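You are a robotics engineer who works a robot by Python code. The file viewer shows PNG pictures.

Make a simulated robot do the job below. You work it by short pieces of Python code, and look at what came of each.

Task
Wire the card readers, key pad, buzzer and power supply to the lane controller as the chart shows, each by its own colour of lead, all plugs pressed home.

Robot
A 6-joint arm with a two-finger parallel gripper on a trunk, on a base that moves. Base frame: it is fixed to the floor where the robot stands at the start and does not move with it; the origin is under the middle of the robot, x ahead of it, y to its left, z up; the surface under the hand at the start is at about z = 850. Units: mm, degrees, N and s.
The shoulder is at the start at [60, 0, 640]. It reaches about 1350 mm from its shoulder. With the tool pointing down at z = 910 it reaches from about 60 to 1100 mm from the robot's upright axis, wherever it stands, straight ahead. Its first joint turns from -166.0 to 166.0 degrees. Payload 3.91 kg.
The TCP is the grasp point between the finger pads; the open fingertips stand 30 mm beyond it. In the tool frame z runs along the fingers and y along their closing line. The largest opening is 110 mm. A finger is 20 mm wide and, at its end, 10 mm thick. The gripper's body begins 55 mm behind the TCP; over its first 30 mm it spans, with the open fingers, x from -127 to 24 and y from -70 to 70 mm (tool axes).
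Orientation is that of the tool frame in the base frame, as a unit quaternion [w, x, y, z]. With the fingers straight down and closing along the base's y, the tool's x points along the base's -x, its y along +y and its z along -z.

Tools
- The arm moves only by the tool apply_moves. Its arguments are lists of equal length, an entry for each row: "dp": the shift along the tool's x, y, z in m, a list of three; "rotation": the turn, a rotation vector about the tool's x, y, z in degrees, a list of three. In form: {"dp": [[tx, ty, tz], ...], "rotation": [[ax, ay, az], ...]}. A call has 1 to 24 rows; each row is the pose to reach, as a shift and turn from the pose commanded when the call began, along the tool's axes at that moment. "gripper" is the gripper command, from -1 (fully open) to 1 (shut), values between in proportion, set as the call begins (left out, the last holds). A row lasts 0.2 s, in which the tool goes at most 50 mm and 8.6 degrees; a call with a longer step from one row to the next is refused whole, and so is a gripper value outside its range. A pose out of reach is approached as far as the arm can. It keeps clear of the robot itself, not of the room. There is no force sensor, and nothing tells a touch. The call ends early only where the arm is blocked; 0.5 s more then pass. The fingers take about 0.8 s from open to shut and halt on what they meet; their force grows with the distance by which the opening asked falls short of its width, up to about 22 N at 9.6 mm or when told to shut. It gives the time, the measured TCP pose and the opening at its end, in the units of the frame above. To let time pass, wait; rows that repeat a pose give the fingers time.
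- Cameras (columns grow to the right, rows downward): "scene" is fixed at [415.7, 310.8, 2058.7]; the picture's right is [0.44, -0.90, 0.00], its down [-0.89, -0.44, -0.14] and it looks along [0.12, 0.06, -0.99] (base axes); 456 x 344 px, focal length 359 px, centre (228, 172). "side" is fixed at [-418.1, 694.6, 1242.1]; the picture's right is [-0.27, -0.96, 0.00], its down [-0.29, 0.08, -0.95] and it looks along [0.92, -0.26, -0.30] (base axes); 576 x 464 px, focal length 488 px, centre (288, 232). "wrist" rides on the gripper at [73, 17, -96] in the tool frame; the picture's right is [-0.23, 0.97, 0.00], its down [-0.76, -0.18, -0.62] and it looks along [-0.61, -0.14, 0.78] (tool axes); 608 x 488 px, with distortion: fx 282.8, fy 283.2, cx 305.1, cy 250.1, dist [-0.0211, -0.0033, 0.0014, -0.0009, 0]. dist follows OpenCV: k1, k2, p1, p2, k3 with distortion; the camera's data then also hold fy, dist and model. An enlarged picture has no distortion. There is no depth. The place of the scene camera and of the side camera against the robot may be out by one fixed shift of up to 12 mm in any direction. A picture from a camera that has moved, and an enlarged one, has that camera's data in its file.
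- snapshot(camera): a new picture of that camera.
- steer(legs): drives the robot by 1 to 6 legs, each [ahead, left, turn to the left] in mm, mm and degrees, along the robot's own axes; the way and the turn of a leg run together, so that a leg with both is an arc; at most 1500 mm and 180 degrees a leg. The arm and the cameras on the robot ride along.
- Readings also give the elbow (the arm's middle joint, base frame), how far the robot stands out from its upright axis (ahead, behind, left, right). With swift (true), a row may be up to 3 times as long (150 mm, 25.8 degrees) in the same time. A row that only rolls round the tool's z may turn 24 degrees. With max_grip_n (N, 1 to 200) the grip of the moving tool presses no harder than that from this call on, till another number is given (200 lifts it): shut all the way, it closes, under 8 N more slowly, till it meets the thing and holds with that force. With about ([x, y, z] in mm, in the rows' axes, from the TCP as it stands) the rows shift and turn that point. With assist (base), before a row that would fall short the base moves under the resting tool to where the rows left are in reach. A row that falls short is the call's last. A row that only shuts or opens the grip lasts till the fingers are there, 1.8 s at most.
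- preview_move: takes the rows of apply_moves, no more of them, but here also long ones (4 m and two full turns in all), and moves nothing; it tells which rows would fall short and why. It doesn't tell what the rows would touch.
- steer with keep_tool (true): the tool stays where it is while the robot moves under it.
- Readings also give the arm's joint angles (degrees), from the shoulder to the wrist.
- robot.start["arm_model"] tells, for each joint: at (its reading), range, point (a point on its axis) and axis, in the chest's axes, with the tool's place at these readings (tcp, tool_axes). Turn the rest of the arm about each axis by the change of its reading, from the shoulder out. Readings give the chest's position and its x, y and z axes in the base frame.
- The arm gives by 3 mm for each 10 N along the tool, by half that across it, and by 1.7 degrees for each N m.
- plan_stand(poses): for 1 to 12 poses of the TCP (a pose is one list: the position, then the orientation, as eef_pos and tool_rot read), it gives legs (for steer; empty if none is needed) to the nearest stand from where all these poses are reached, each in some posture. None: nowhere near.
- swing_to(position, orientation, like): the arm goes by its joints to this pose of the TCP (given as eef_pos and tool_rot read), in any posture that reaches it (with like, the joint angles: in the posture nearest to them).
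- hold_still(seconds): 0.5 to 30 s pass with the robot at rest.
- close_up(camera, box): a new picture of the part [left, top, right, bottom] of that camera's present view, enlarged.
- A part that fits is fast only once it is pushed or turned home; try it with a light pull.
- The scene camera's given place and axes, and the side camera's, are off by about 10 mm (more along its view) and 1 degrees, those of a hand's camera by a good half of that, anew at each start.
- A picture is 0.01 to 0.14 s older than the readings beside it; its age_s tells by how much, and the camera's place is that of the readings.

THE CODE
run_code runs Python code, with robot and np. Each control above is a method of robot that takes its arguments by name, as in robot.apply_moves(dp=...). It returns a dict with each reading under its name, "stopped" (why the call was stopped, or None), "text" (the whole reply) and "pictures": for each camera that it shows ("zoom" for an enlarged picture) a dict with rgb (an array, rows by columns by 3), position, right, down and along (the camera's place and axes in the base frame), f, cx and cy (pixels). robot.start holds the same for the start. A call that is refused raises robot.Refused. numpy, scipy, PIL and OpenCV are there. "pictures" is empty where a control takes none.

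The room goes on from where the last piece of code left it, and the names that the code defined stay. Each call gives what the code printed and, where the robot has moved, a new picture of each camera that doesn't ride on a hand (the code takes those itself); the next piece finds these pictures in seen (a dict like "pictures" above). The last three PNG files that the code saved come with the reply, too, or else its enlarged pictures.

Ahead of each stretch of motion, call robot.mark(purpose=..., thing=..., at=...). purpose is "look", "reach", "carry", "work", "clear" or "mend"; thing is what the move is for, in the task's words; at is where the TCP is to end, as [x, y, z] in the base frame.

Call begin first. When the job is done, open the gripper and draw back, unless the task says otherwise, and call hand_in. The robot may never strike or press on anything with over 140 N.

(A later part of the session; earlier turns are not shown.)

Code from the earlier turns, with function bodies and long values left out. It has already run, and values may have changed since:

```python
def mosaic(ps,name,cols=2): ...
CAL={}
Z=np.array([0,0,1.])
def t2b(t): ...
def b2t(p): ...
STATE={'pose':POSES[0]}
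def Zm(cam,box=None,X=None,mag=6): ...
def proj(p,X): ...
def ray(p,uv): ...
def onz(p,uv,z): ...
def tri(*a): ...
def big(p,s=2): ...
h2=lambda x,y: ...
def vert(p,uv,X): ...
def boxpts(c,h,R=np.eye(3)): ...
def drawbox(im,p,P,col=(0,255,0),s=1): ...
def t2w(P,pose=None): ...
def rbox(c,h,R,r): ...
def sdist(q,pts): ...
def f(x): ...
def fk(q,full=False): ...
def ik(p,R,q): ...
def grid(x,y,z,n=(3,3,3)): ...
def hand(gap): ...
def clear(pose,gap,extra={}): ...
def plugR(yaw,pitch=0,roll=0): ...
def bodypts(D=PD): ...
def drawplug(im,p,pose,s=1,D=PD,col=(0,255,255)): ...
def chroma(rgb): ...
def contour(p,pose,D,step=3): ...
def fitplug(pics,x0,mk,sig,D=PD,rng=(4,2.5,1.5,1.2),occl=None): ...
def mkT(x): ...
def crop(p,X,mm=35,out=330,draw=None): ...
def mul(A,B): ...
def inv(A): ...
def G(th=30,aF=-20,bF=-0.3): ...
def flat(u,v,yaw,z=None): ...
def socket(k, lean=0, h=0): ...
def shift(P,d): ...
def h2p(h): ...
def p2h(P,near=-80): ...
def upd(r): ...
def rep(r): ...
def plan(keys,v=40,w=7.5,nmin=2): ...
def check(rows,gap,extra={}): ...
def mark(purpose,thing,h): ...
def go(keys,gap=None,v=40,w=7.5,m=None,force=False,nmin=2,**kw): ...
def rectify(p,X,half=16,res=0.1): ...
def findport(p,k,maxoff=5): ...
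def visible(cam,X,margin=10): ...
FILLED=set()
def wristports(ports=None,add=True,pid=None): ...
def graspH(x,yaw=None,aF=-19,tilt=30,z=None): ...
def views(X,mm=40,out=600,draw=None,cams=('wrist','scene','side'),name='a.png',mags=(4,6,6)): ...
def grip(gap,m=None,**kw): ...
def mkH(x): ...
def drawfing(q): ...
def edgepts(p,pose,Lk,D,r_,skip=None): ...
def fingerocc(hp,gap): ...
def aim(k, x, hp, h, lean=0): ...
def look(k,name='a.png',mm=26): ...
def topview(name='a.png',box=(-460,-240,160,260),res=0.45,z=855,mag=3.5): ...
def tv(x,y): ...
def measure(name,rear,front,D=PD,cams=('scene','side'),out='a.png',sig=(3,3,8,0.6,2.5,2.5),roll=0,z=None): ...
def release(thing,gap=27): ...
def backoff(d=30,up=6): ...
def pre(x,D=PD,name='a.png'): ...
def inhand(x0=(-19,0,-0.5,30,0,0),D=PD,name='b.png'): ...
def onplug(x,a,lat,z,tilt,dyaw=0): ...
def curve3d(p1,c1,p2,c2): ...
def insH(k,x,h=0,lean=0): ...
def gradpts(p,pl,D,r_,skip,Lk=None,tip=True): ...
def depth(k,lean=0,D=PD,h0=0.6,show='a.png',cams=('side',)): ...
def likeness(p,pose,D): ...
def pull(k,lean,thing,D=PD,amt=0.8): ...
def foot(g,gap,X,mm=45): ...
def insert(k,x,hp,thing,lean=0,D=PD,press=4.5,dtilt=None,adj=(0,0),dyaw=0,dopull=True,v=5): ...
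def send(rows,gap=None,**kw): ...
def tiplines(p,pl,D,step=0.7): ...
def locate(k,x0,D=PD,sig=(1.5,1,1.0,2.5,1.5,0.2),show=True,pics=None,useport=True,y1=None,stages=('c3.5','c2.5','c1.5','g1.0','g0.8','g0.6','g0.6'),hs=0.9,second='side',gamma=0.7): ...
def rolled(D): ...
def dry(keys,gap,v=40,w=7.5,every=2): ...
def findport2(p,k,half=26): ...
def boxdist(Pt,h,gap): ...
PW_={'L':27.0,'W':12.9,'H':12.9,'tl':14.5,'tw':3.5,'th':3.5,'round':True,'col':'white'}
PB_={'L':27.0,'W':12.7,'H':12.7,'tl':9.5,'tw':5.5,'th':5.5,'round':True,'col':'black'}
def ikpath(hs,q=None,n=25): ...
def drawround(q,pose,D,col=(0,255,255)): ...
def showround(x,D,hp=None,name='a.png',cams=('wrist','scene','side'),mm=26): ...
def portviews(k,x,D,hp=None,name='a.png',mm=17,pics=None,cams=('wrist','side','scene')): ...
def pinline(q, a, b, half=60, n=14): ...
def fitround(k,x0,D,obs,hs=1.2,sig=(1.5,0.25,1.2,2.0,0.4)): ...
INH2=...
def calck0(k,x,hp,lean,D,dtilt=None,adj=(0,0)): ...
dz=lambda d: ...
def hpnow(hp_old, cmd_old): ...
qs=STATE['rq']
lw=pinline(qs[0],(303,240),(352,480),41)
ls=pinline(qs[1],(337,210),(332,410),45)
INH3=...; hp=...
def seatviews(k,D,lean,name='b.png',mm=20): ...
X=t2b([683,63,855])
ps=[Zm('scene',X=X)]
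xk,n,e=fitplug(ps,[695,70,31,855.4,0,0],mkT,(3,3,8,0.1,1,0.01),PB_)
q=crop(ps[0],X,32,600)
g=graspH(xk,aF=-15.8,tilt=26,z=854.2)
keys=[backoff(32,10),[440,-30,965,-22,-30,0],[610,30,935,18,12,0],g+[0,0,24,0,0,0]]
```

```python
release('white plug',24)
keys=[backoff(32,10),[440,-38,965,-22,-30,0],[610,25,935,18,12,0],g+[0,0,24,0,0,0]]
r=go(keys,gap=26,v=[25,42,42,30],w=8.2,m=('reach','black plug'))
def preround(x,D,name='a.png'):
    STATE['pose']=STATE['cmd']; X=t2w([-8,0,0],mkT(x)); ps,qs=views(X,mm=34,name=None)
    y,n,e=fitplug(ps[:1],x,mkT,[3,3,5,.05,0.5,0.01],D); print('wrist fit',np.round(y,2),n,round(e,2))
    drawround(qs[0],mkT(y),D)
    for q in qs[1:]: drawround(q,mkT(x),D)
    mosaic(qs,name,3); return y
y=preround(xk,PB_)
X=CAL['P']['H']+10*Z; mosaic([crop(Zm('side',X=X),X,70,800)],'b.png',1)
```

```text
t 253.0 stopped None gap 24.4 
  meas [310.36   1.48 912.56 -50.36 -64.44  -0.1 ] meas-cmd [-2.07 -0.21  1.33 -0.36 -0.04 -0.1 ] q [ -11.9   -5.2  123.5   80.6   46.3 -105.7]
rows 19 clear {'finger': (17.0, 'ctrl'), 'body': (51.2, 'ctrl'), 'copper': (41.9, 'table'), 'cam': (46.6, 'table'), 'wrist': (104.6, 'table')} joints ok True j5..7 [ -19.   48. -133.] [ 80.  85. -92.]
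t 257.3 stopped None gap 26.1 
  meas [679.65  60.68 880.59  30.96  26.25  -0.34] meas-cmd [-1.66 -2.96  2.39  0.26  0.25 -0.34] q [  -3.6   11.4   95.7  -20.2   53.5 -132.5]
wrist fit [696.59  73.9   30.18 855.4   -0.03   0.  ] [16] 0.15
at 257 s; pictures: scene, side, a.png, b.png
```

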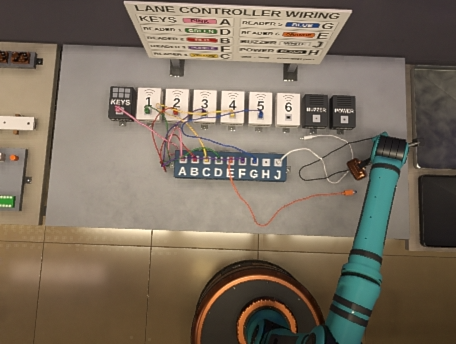

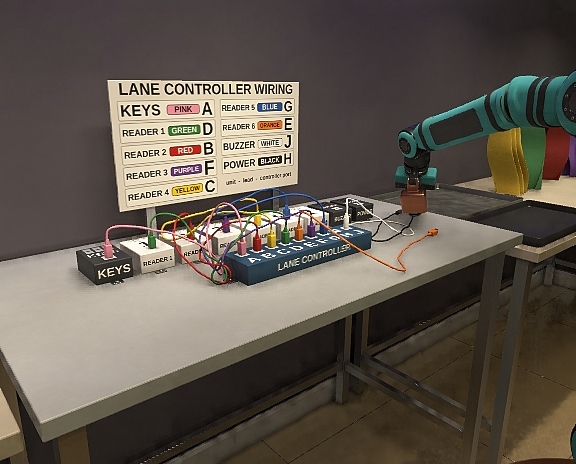

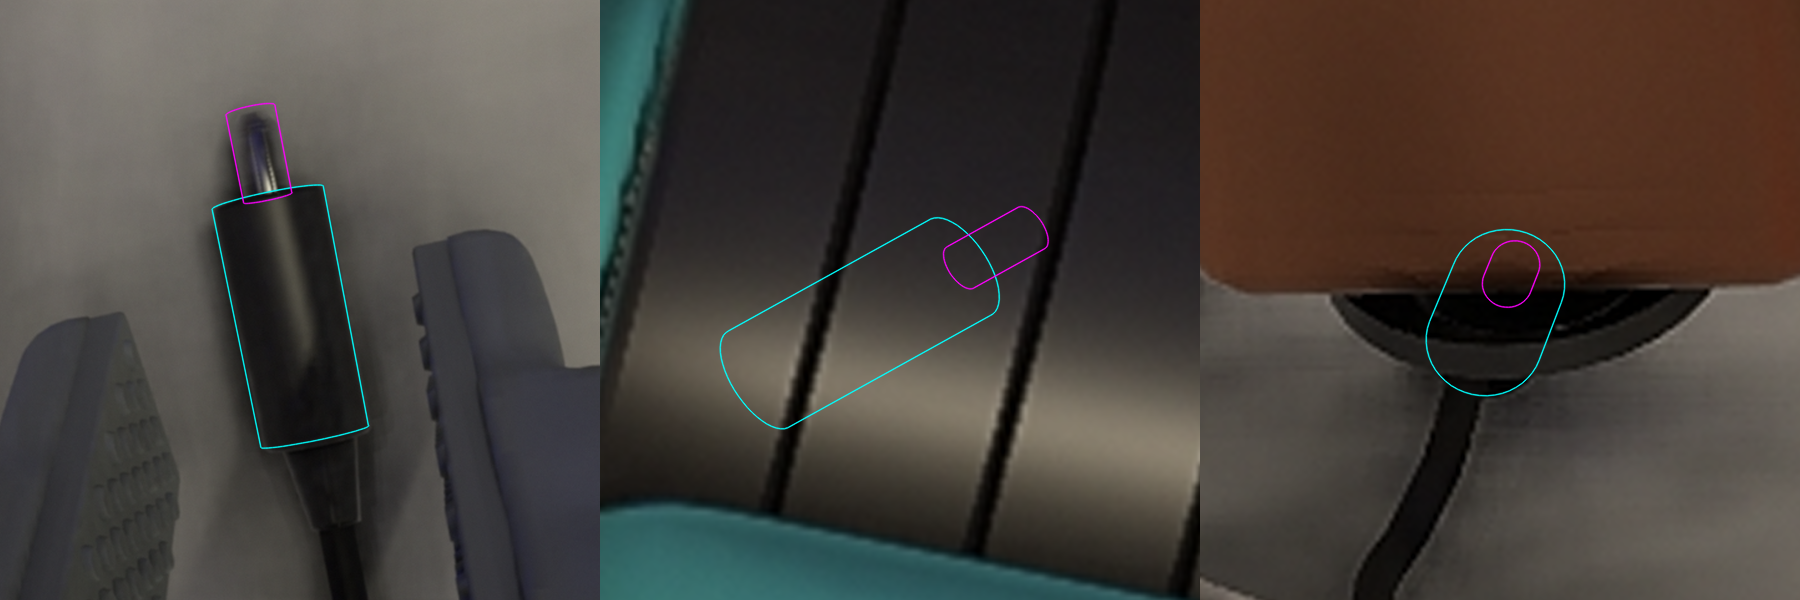

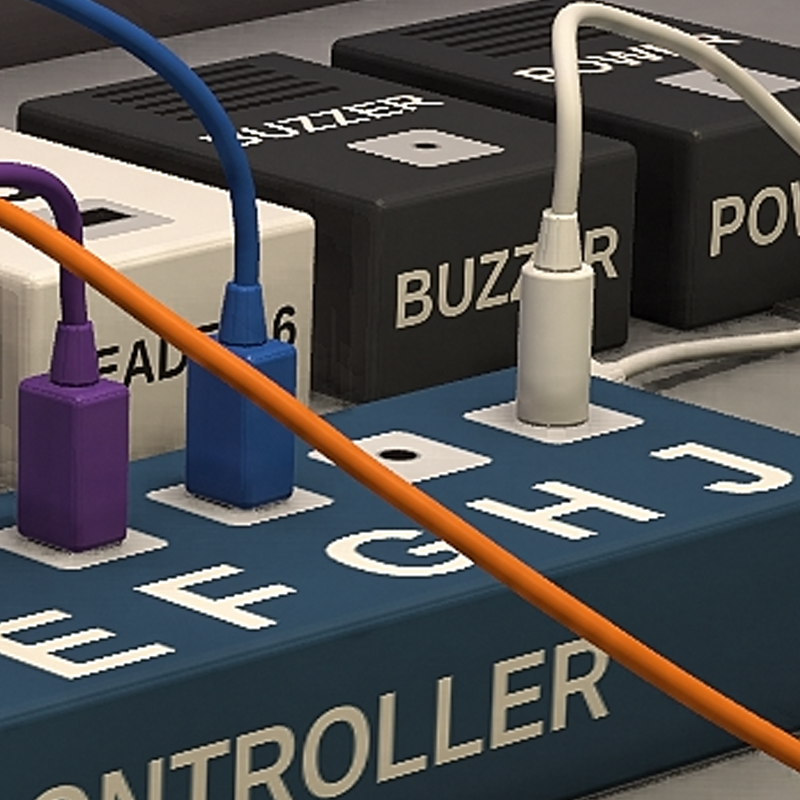

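```python
g=graspH(y,aF=-15.8,tilt=26,z=853.0)
r=go([g],v=14,m=('reach','black plug'),force=True)
assert abs(p2h(STATE['meas'])[2]-855)<3.5
r=grip(0)
INH=inhand((-15.8,0,-0.5,26,0,0),PB_,None)
showround(INH,PB_,cams=('wrist',))
```

```text
rows 3 clear {'finger': (-0.4, 'table'), 'body': (53.0, 'uPW'), 'copper': (16.7, 'table'), 'cam': (154.8, 'table'), 'wrist': (135.3, 'uPW')} joints ok True j5..7 [ -20.   51. -133.] [ -20.   53. -131.]
t 258.3 stopped None gap 26.4 
  meas [681.6   65.81 855.08  30.51  26.2   -0.5 ] meas-cmd [-1.33 -0.15  2.08  0.33  0.2  -0.5 ] q [  -3.6   12.4   97.2  -21.    51.3 -130.8]
t 258.9 stopped None gap 11.9 
  meas [681.65  65.68 855.08  30.51  26.2   -0.5 ] meas-cmd [-1.28 -0.28  2.08  0.33  0.2  -0.5 ] q [  -3.5   12.4   97.2  -21.    51.3 -130.9]
inhand [-15.37   0.14  -0.52  25.99  -0.03  -0.  ] [7] 0.07
at 259 s; pictures: scene, side, a.png
```

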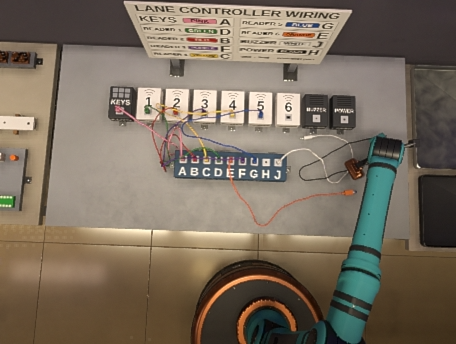

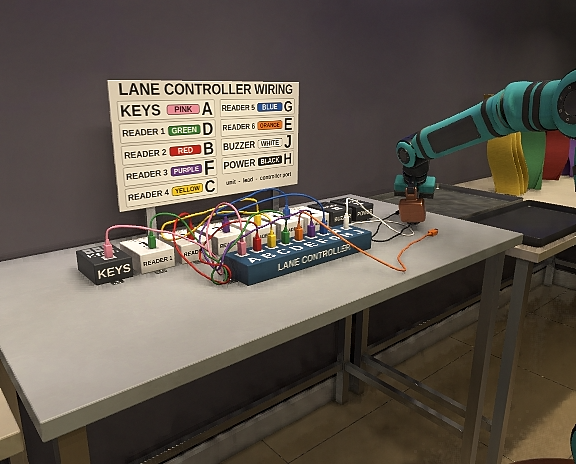

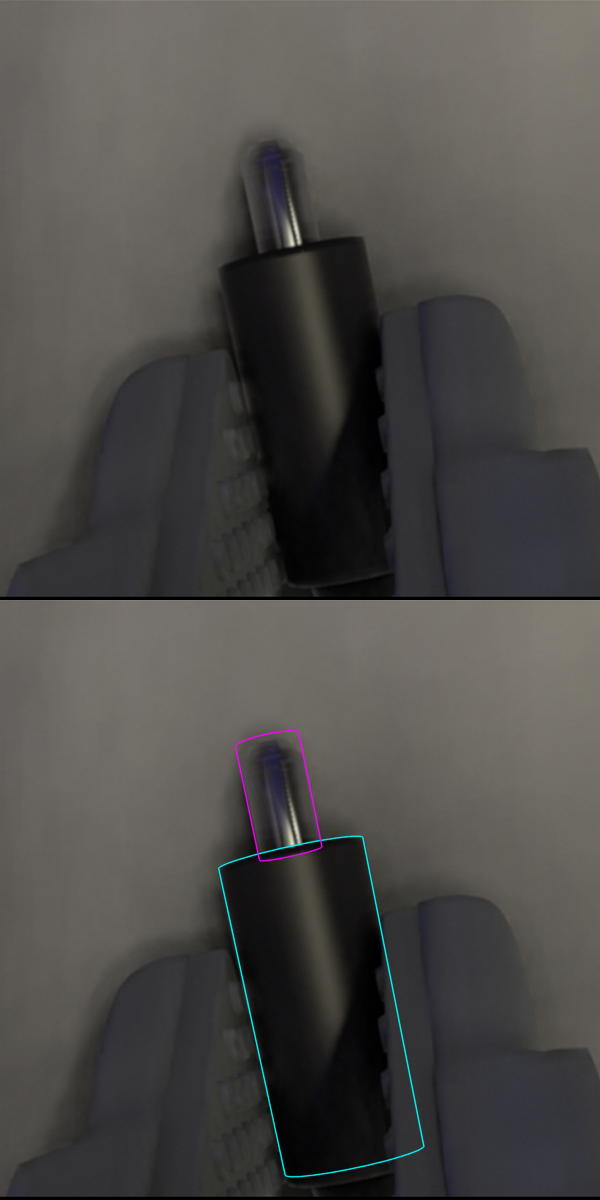

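```python
PB_['tl']=9.0
INH=np.array([-15.4,0,-0.4,25.5,0,0]); hov=insH('H',INH,15,-68)+[0.9,1.0,-0.5,0,0,0]; print(hov)
keys=[g+[-6,-4,35,-2,-4,0],[570,-10,985,5,-8,0],[400,-70,1010,-35,-36,0],[292,-42,985,-60,-56,0],hov+[2,-6,24,2,1,0],hov]
dry(keys,12,[25,36,36,32,24,14],7.5)
r=go(keys,v=[25,36,36,32,24,14],w=7.5,m=('carry','black plug'))
topview('b.png',(100,-240,800,260),0.5)
portviews('H',INH,PB_,mm=14)
```

```text
[273.781   1.258 923.937 -68.    -64.5    -0.   ]
0 [682.  65. 866.  30.  25.   0.] [  -3.   13.   95.  -19.   54. -132.] ('finger', (13.0, 'table'))
2 [660.  50. 919.  24.  16.   0.] [  -3.   13.   88.  -12.   68. -133.] ('finger', (67.0, 'table'))
4 [619.  20. 959.  15.   4.  -0.] [  -2.   12.   85.   -3.   81. -127.] ('finger', (109.1, 'table'))
6 [574.  -8. 984.   6.  -7.   0.] [  -2.   10.   85.    7.   89. -119.] ('finger', (133.7, 'table'))
8 [524. -32. 996.  -6. -17.   0.] [  -2.    6.   89.   16.   90. -108.] ('finger', (144.3, 'table'))
10 [ 473.  -55. 1005.  -18.  -25.   -0.] [ -2.   1.  95.  25.  86. -97.] ('finger', (151.7, 'table'))
12 [ 421.  -68. 1010.  -30.  -33.   -0.] [ -4.  -4. 102.  33.  79. -86.] ('finger', (137.2, 'ctrl'))
14 [ 369.  -67. 1008.  -42.  -41.    0.] [ -7.  -9. 109.  41.  67. -78.] ('finger', (112.1, 'ctrl'))
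16 [317. -55. 997. -54. -50.   0.] [-13. -13. 116.  49.  49. -72.] ('finger', (95.0, 'ctrl'))
18 [284. -29. 974. -63. -59.  -0.] [-19. -14. 123.  62.  32. -76.] ('finger', (71.4, 'ctrl'))
20 [275.  -3. 943. -67. -64.   0.] [-22. -11. 126.  81.  24. -92.] ('finger', (39.9, 'ctrl'))
22 [274.   1. 924. -68. -65.   0.] [ -22.  -10.  127.   89.   22. -100.] ('finger', (20.9, 'ctrl'))
rows 23 clear {'finger': (13.0, 'table'), 'body': (45.5, 'ctrl'), 'copper': (32.9, 'table'), 'cam': (50.2, 'table'), 'wrist': (108.2, 'table')} joints ok True j5..7 [ -19.   22. -133.] [ 89.  90. -71.]
t 264.0 stopped None gap 0.0 
  meas [272.02   1.36 923.69 -68.02 -64.08   0.25] meas-cmd [-1.77  0.1  -0.25 -0.02  0.42  0.25] q [-23.  -10.2 126.7  86.7  20.8 -97.2]
at 264 s; pictures: scene, side, b.png, a.png
```

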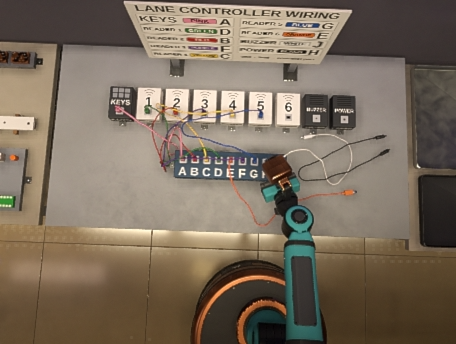

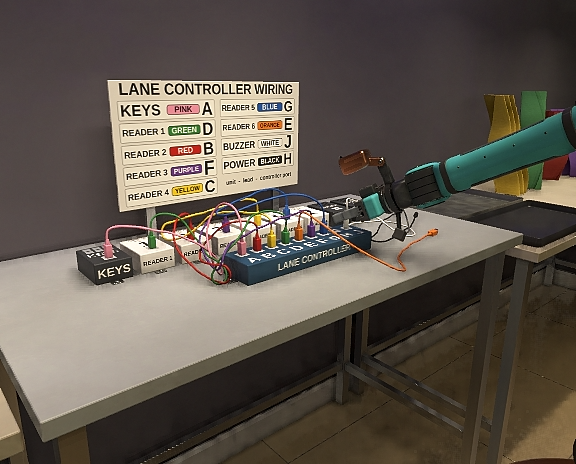

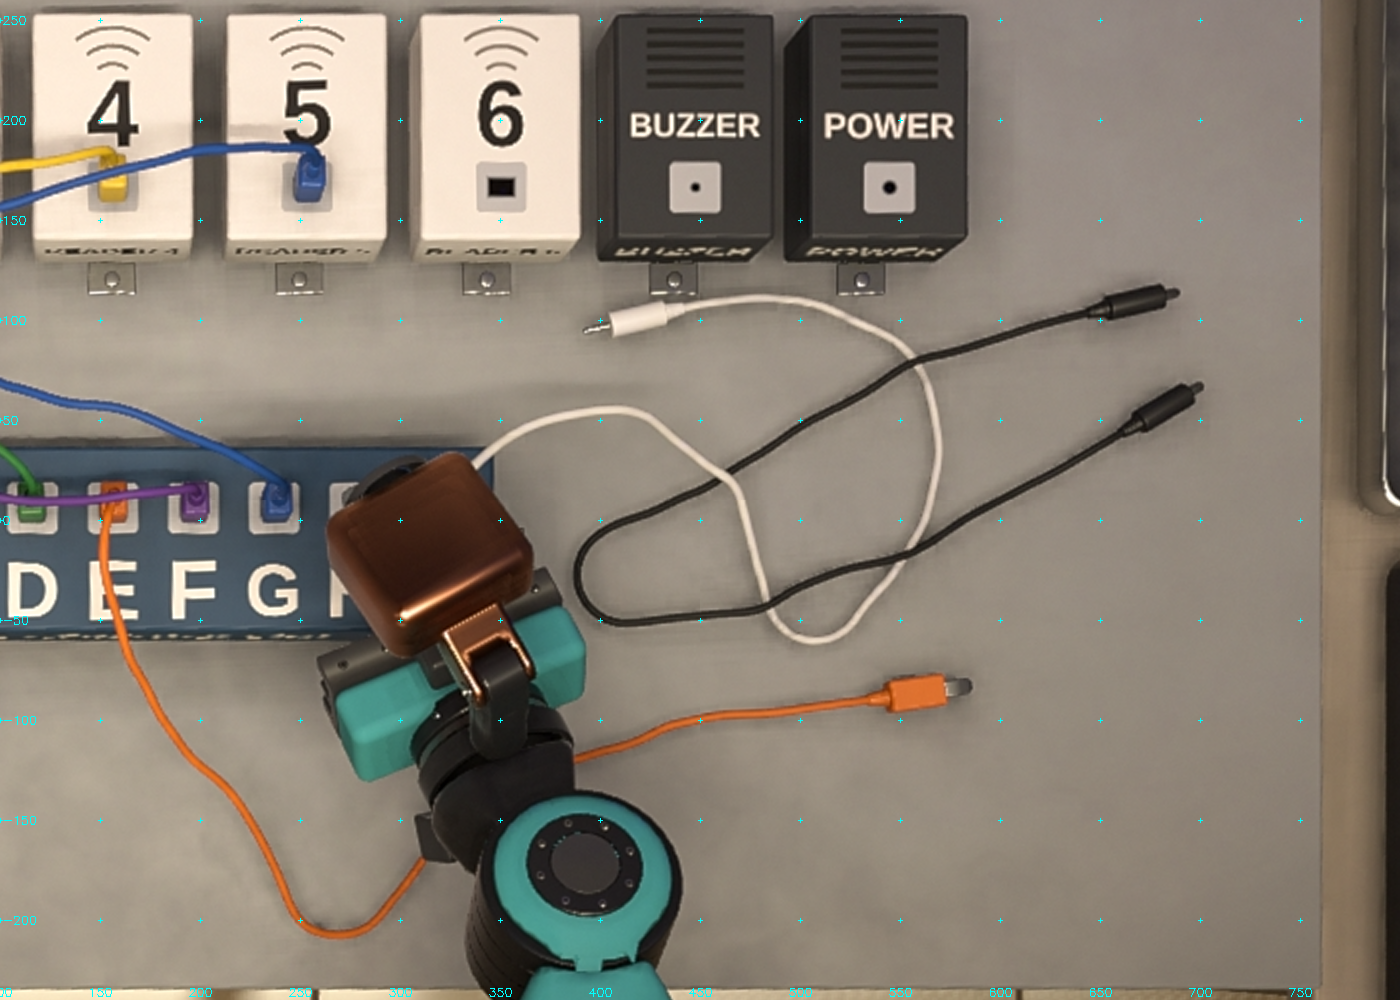

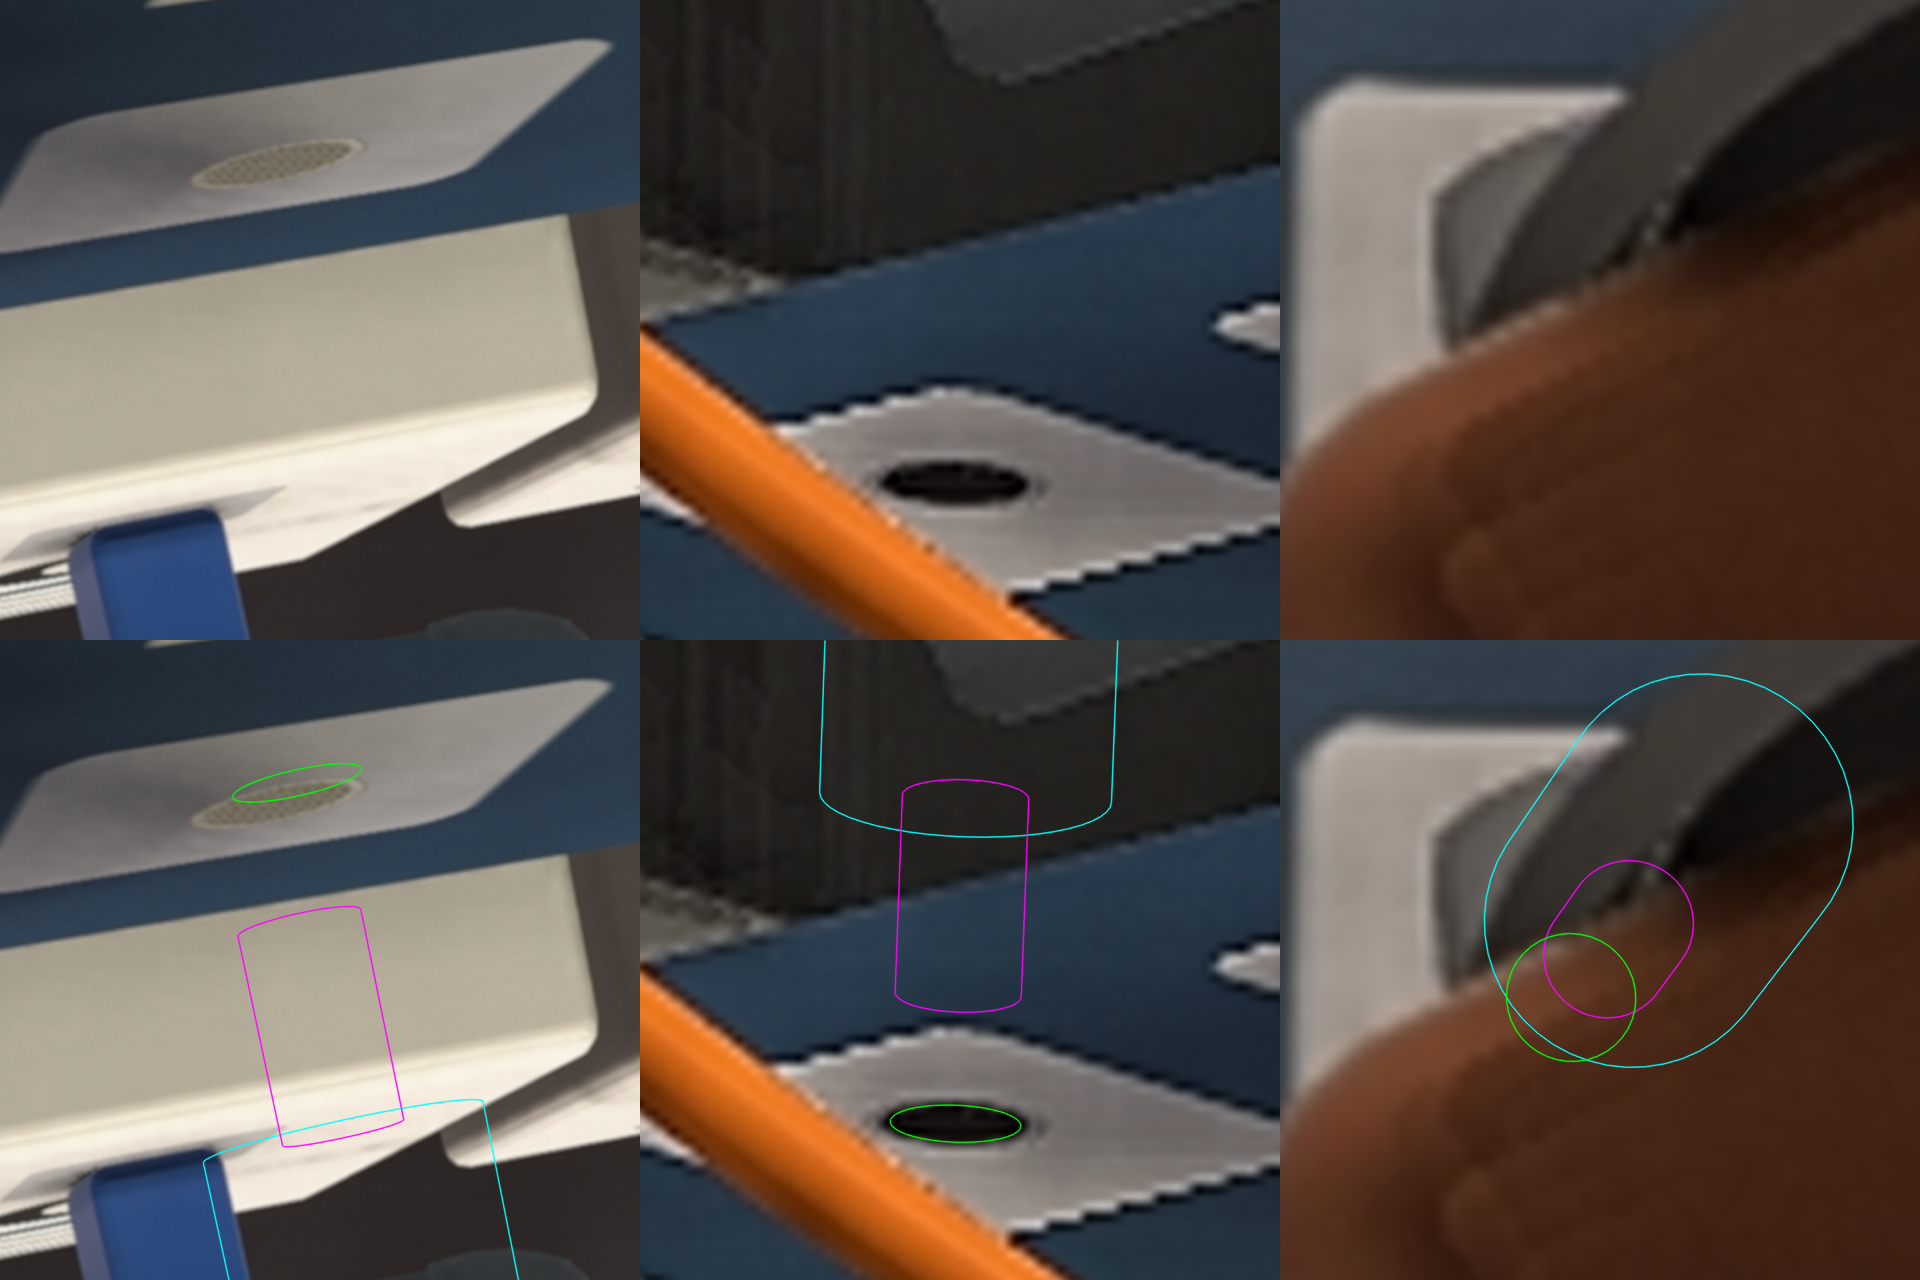

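```python
X=t2b([683,55,855]); ps=[Zm('scene',X=X),Zm('side',X=X)]
xk,n,e=fitplug(ps[:1],[694,63,29,855.4,0,0],mkT,(3,3,8,0.1,1,0.01),PB_); print(np.round(xk,2),n,e)
qs=[crop(p,X,32,600) for p in ps]
for q in qs: drawround(q,mkT(xk),PB_)
mosaic(qs,'a.png',2)
for k,lean in (('H',-68),('BZ',-50),('PW',-50)):
    for th in (18,20,22): print(k,th,clear(h2p(insH(k,[-15,0,-2,th-1,0,0],-5,lean)),22), np.round(ikpath([insH(k,[-15,0,-2,th-1,0,0],0,lean)])))
```

```text
[693.11  62.91  30.69 855.4   -0.     0.  ] [26] 0.04538135939192083
H 18 {'finger': (0.5, 'ctrl'), 'body': (13.8, 'ctrl'), 'copper': (117.4, 'ctrl'), 'cam': (5.2, 'table'), 'wrist': (54.9, 'table')} [ -22.   -9.  132.  119.   27. -130.]
H 20 {'finger': (0.6, 'ctrl'), 'body': (16.5, 'ctrl'), 'copper': (118.9, 'ctrl'), 'cam': (11.0, 'table'), 'wrist': (63.5, 'table')} [ -22.   -9.  131.  114.   26. -125.]
H 22 {'finger': (0.7, 'ctrl'), 'body': (19.3, 'ctrl'), 'copper': (120.2, 'ctrl'), 'cam': (16.9, 'table'), 'wrist': (72.0, 'table')} [ -22.   -9.  130.  109.   24. -119.]
BZ 18 {'finger': (0.3, 'uBZ'), 'body': (11.8, 'uPW'), 'copper': (117.3, 'uBZ'), 'cam': (5.0, 'table'), 'wrist': (54.8, 'table')} [  -3.   13.  107.   88.   57. -115.]
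BZ 20 {'finger': (0.4, 'uBZ'), 'body': (14.9, 'uPW'), 'copper': (118.7, 'uBZ'), 'cam': (10.9, 'table'), 'wrist': (63.3, 'table')} [  -3.   13.  106.   86.   56. -113.]
BZ 22 {'finger': (0.6, 'uBZ'), 'body': (18.0, 'uPW'), 'copper': (120.1, 'uBZ'), 'cam': (16.8, 'table'), 'wrist': (71.9, 'table')} [  -4.   12.  106.   83.   55. -110.]
PW 18 {'finger': (0.3, 'uPW'), 'body': (41.1, 'uPW'), 'copper': (117.3, 'uPW'), 'cam': (5.0, 'table'), 'wrist': (54.8, 'table')} [   4.   16.  102.   84.   63. -114.]
PW 20 {'finger': (0.4, 'uPW'), 'body': (41.9, 'uPW'), 'copper': (118.7, 'uPW'), 'cam': (10.9, 'table'), 'wrist': (63.3, 'table')} [   4.   16.  101.   82.   63. -112.]
PW 22 {'finger': (0.6, 'uPW'), 'body': (42.9, 'uPW'), 'copper': (120.1, 'uPW'), 'cam': (16.8, 'table'), 'wrist': (71.9, 'table')} [   3.   16.  101.   80.   62. -110.]
at 264 s; pictures: a.png
```

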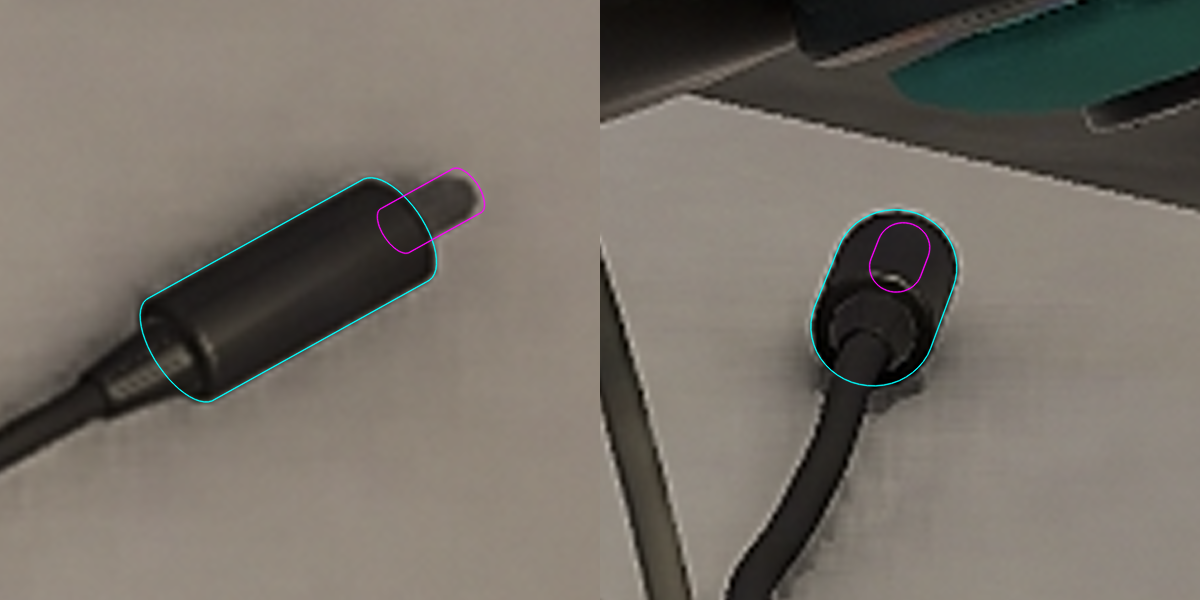

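```python
g=graspH(xk+[2.0,1.5,0,0,0,0],aF=-16,tilt=22,z=851.6)
keys=[backoff(32,10),[400,-65,965,-35,-32,0],[600,15,935,16,8,0],g+[0,0,24,0,0,0]]
r=go(keys,gap=26,v=[25,42,42,30],w=8.2,m=('mend','black plug'))
y=preround(xk,PB_)
```

```text
rows 20 clear {'finger': (22.9, 'table'), 'body': (56.1, 'ctrl'), 'copper': (49.4, 'table'), 'cam': (59.3, 'table'), 'wrist': (117.4, 'table')} joints ok True j5..7 [ -16.   22. -136.] [ 86.  83. -77.]
t 268.4 stopped None gap 26.2 
  meas [682.71  53.32 877.33  30.59  22.21  -0.29] meas-cmd [ 1.36 -2.93  1.73 -0.1   0.21 -0.29] q [  -2.5   11.9   94.7  -16.1   56.5 -135.8]
wrist fit [693.61  65.8   29.69 855.4   -0.     0.  ] [10] 0.08
at 268 s; pictures: scene, side, a.png
```

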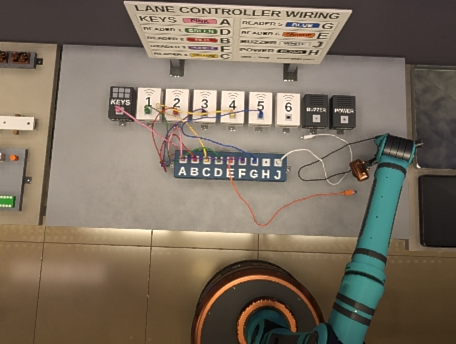

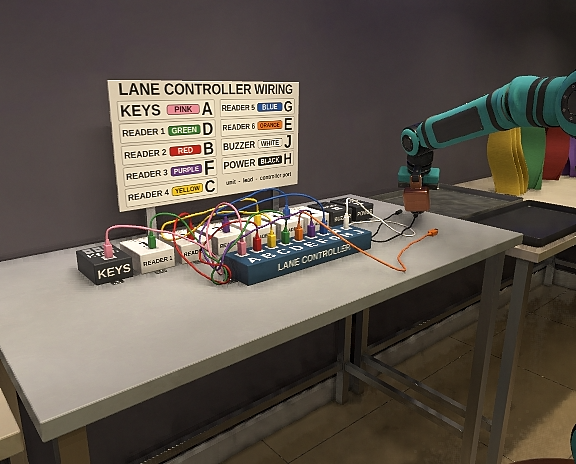

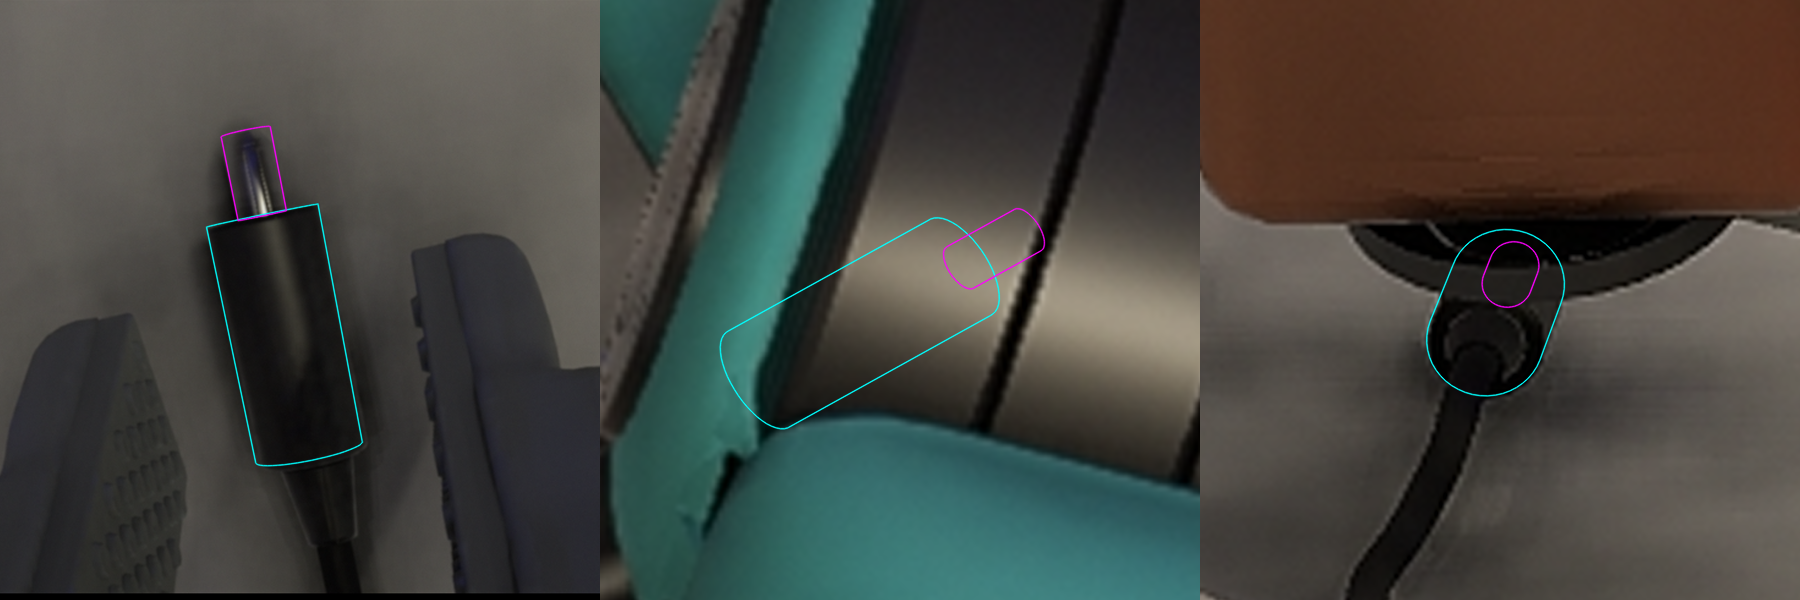

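```python
g=graspH([693.8,65.0,30.2],aF=-16,tilt=22,z=851.4)
r=go([g],v=14,m=('mend','black plug'),force=True)
r=grip(0)
INH=inhand((-16,0,-2,22,0,0),PB_,None)
r=go([g+[-3,-2,32,-1,-2,0]],v=14,m=('carry','black plug'),force=True)
showround(INH,PB_,cams=('wrist','side'))
```

```text
rows 3 clear {'finger': (-1.3, 'table'), 'body': (59.4, 'uPW'), 'copper': (25.2, 'table'), 'cam': (151.8, 'table'), 'wrist': (141.9, 'uPW')} joints ok True j5..7 [ -16.   54. -136.] [ -16.   56. -135.]
t 269.4 stopped None gap 26.2 
  meas [679.56  54.43 853.81  30.12  22.13  -0.35] meas-cmd [-0.41 -2.52  2.41 -0.08  0.13 -0.35] q [  -2.7   12.5   96.5  -16.8   54.5 -134.1]
t 270.0 stopped None gap 11.7 
  meas [680.35  55.04 854.67  30.23  21.94  -0.18] meas-cmd [ 0.38 -1.91  3.27  0.03 -0.06 -0.18] q [  -2.7   12.6   96.3  -16.7   54.5 -134.2]
inhand [-16.     0.09  -2.    22.     0.03  -0.  ] [5] 0.02
rows 4 clear {'finger': (4.6, 'table'), 'body': (62.4, 'uPW'), 'copper': (31.9, 'table'), 'cam': (157.5, 'table'), 'wrist': (146.7, 'uPW')} joints ok True j5..7 [ -16.   55. -136.] [ -14.   59. -135.]
t 271.3 stopped None gap 11.7 
  meas [675.38  54.97 887.15  29.25  20.21  -0.31] meas-cmd [-1.6   0.02  3.75  0.05  0.21 -0.31] q [  -2.7   12.2   93.   -14.9   59.8 -135.3]
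at 271 s; pictures: scene, side, a.png
```

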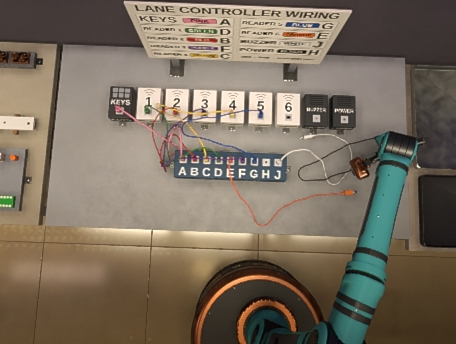

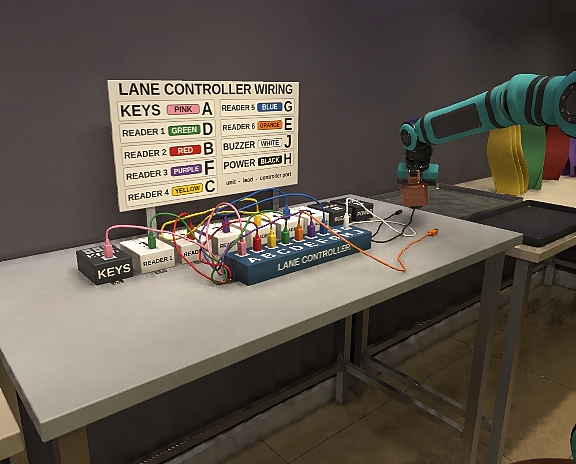

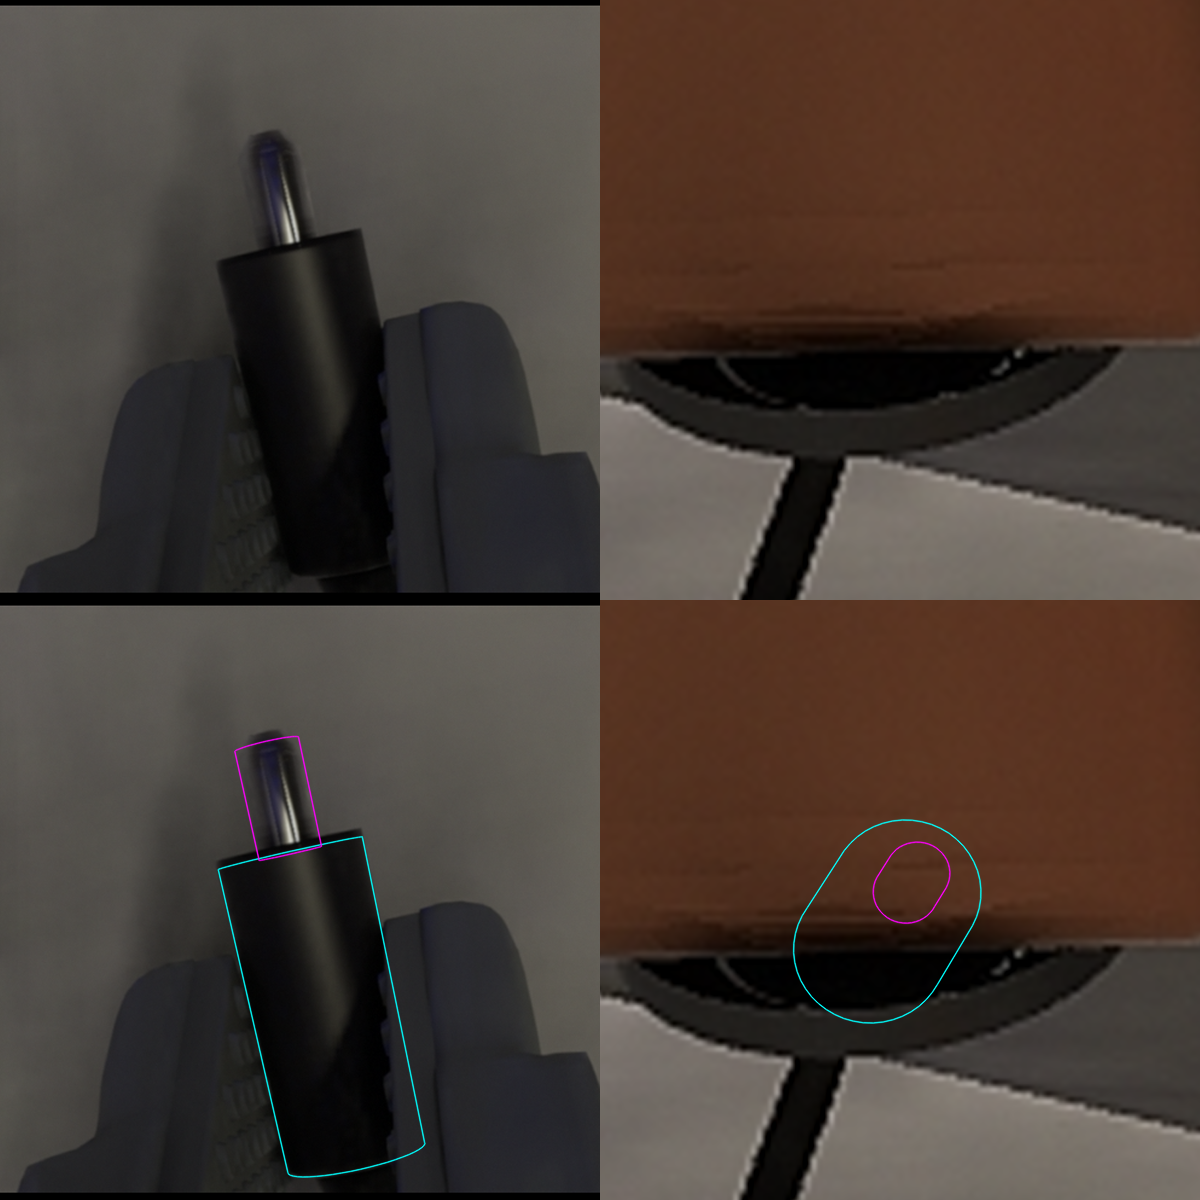

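```python
PB_['tl']=9.2
INH=np.array([-16.6,0,-1.3,21.5,0,0]); hov=insH('H',INH,15.5,-66)+[0.8,0.8,-0.3,0,0,0]; print(hov)
keys=[[570,-12,985,5,-10,0],[400,-70,1010,-35,-38,0],[292,-42,985,-58,-59,0],hov+[2,-6,24,2,1,0],hov]
def carry(keys,v,w,thing,n1=6):
    rows=plan(keys,v,w); 
    if not check(rows,13): print('NOT MOVED'); return False
    mark('carry',thing,keys[-1]); send(rows[:n1])
    if STATE['gap']<8: print('LOST'); return False
    send(rows[n1:]); return STATE['gap']>8
ok=carry(keys,[30,34,32,24,14],7,'black plug')
topview('b.png',(100,-240,800,260),0.5)
if ok: portviews('H',INH,PB_,mm=14)
```

```text
[273.302   1.874 925.837 -66.    -68.5    -0.   ]
rows 23 clear {'finger': (22.5, 'ctrl'), 'body': (41.1, 'ctrl'), 'copper': (81.8, 'table'), 'cam': (40.2, 'table'), 'wrist': (95.7, 'table')} joints ok True j5..7 [ -12.   26. -135.] [100.  91. -77.]
t 273.0 stopped None gap 11.8 
  meas [574.13  -9.18 986.42   6.15  -8.36  -0.14] meas-cmd [-1.07  0.38  3.1  -0.05  0.5  -0.14] q [  -1.8    9.5   84.8    7.3   89.8 -119.3]
t 277.0 stopped None gap 11.7 
  meas [271.64   1.51 927.89 -65.9  -67.86   0.47] meas-cmd [-1.66 -0.36  2.06  0.1   0.64  0.47] q [ -21.8   -9.9  127.7   98.1   24.6 -109.6]
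at 277 s; pictures: scene, side, b.png, a.png
```

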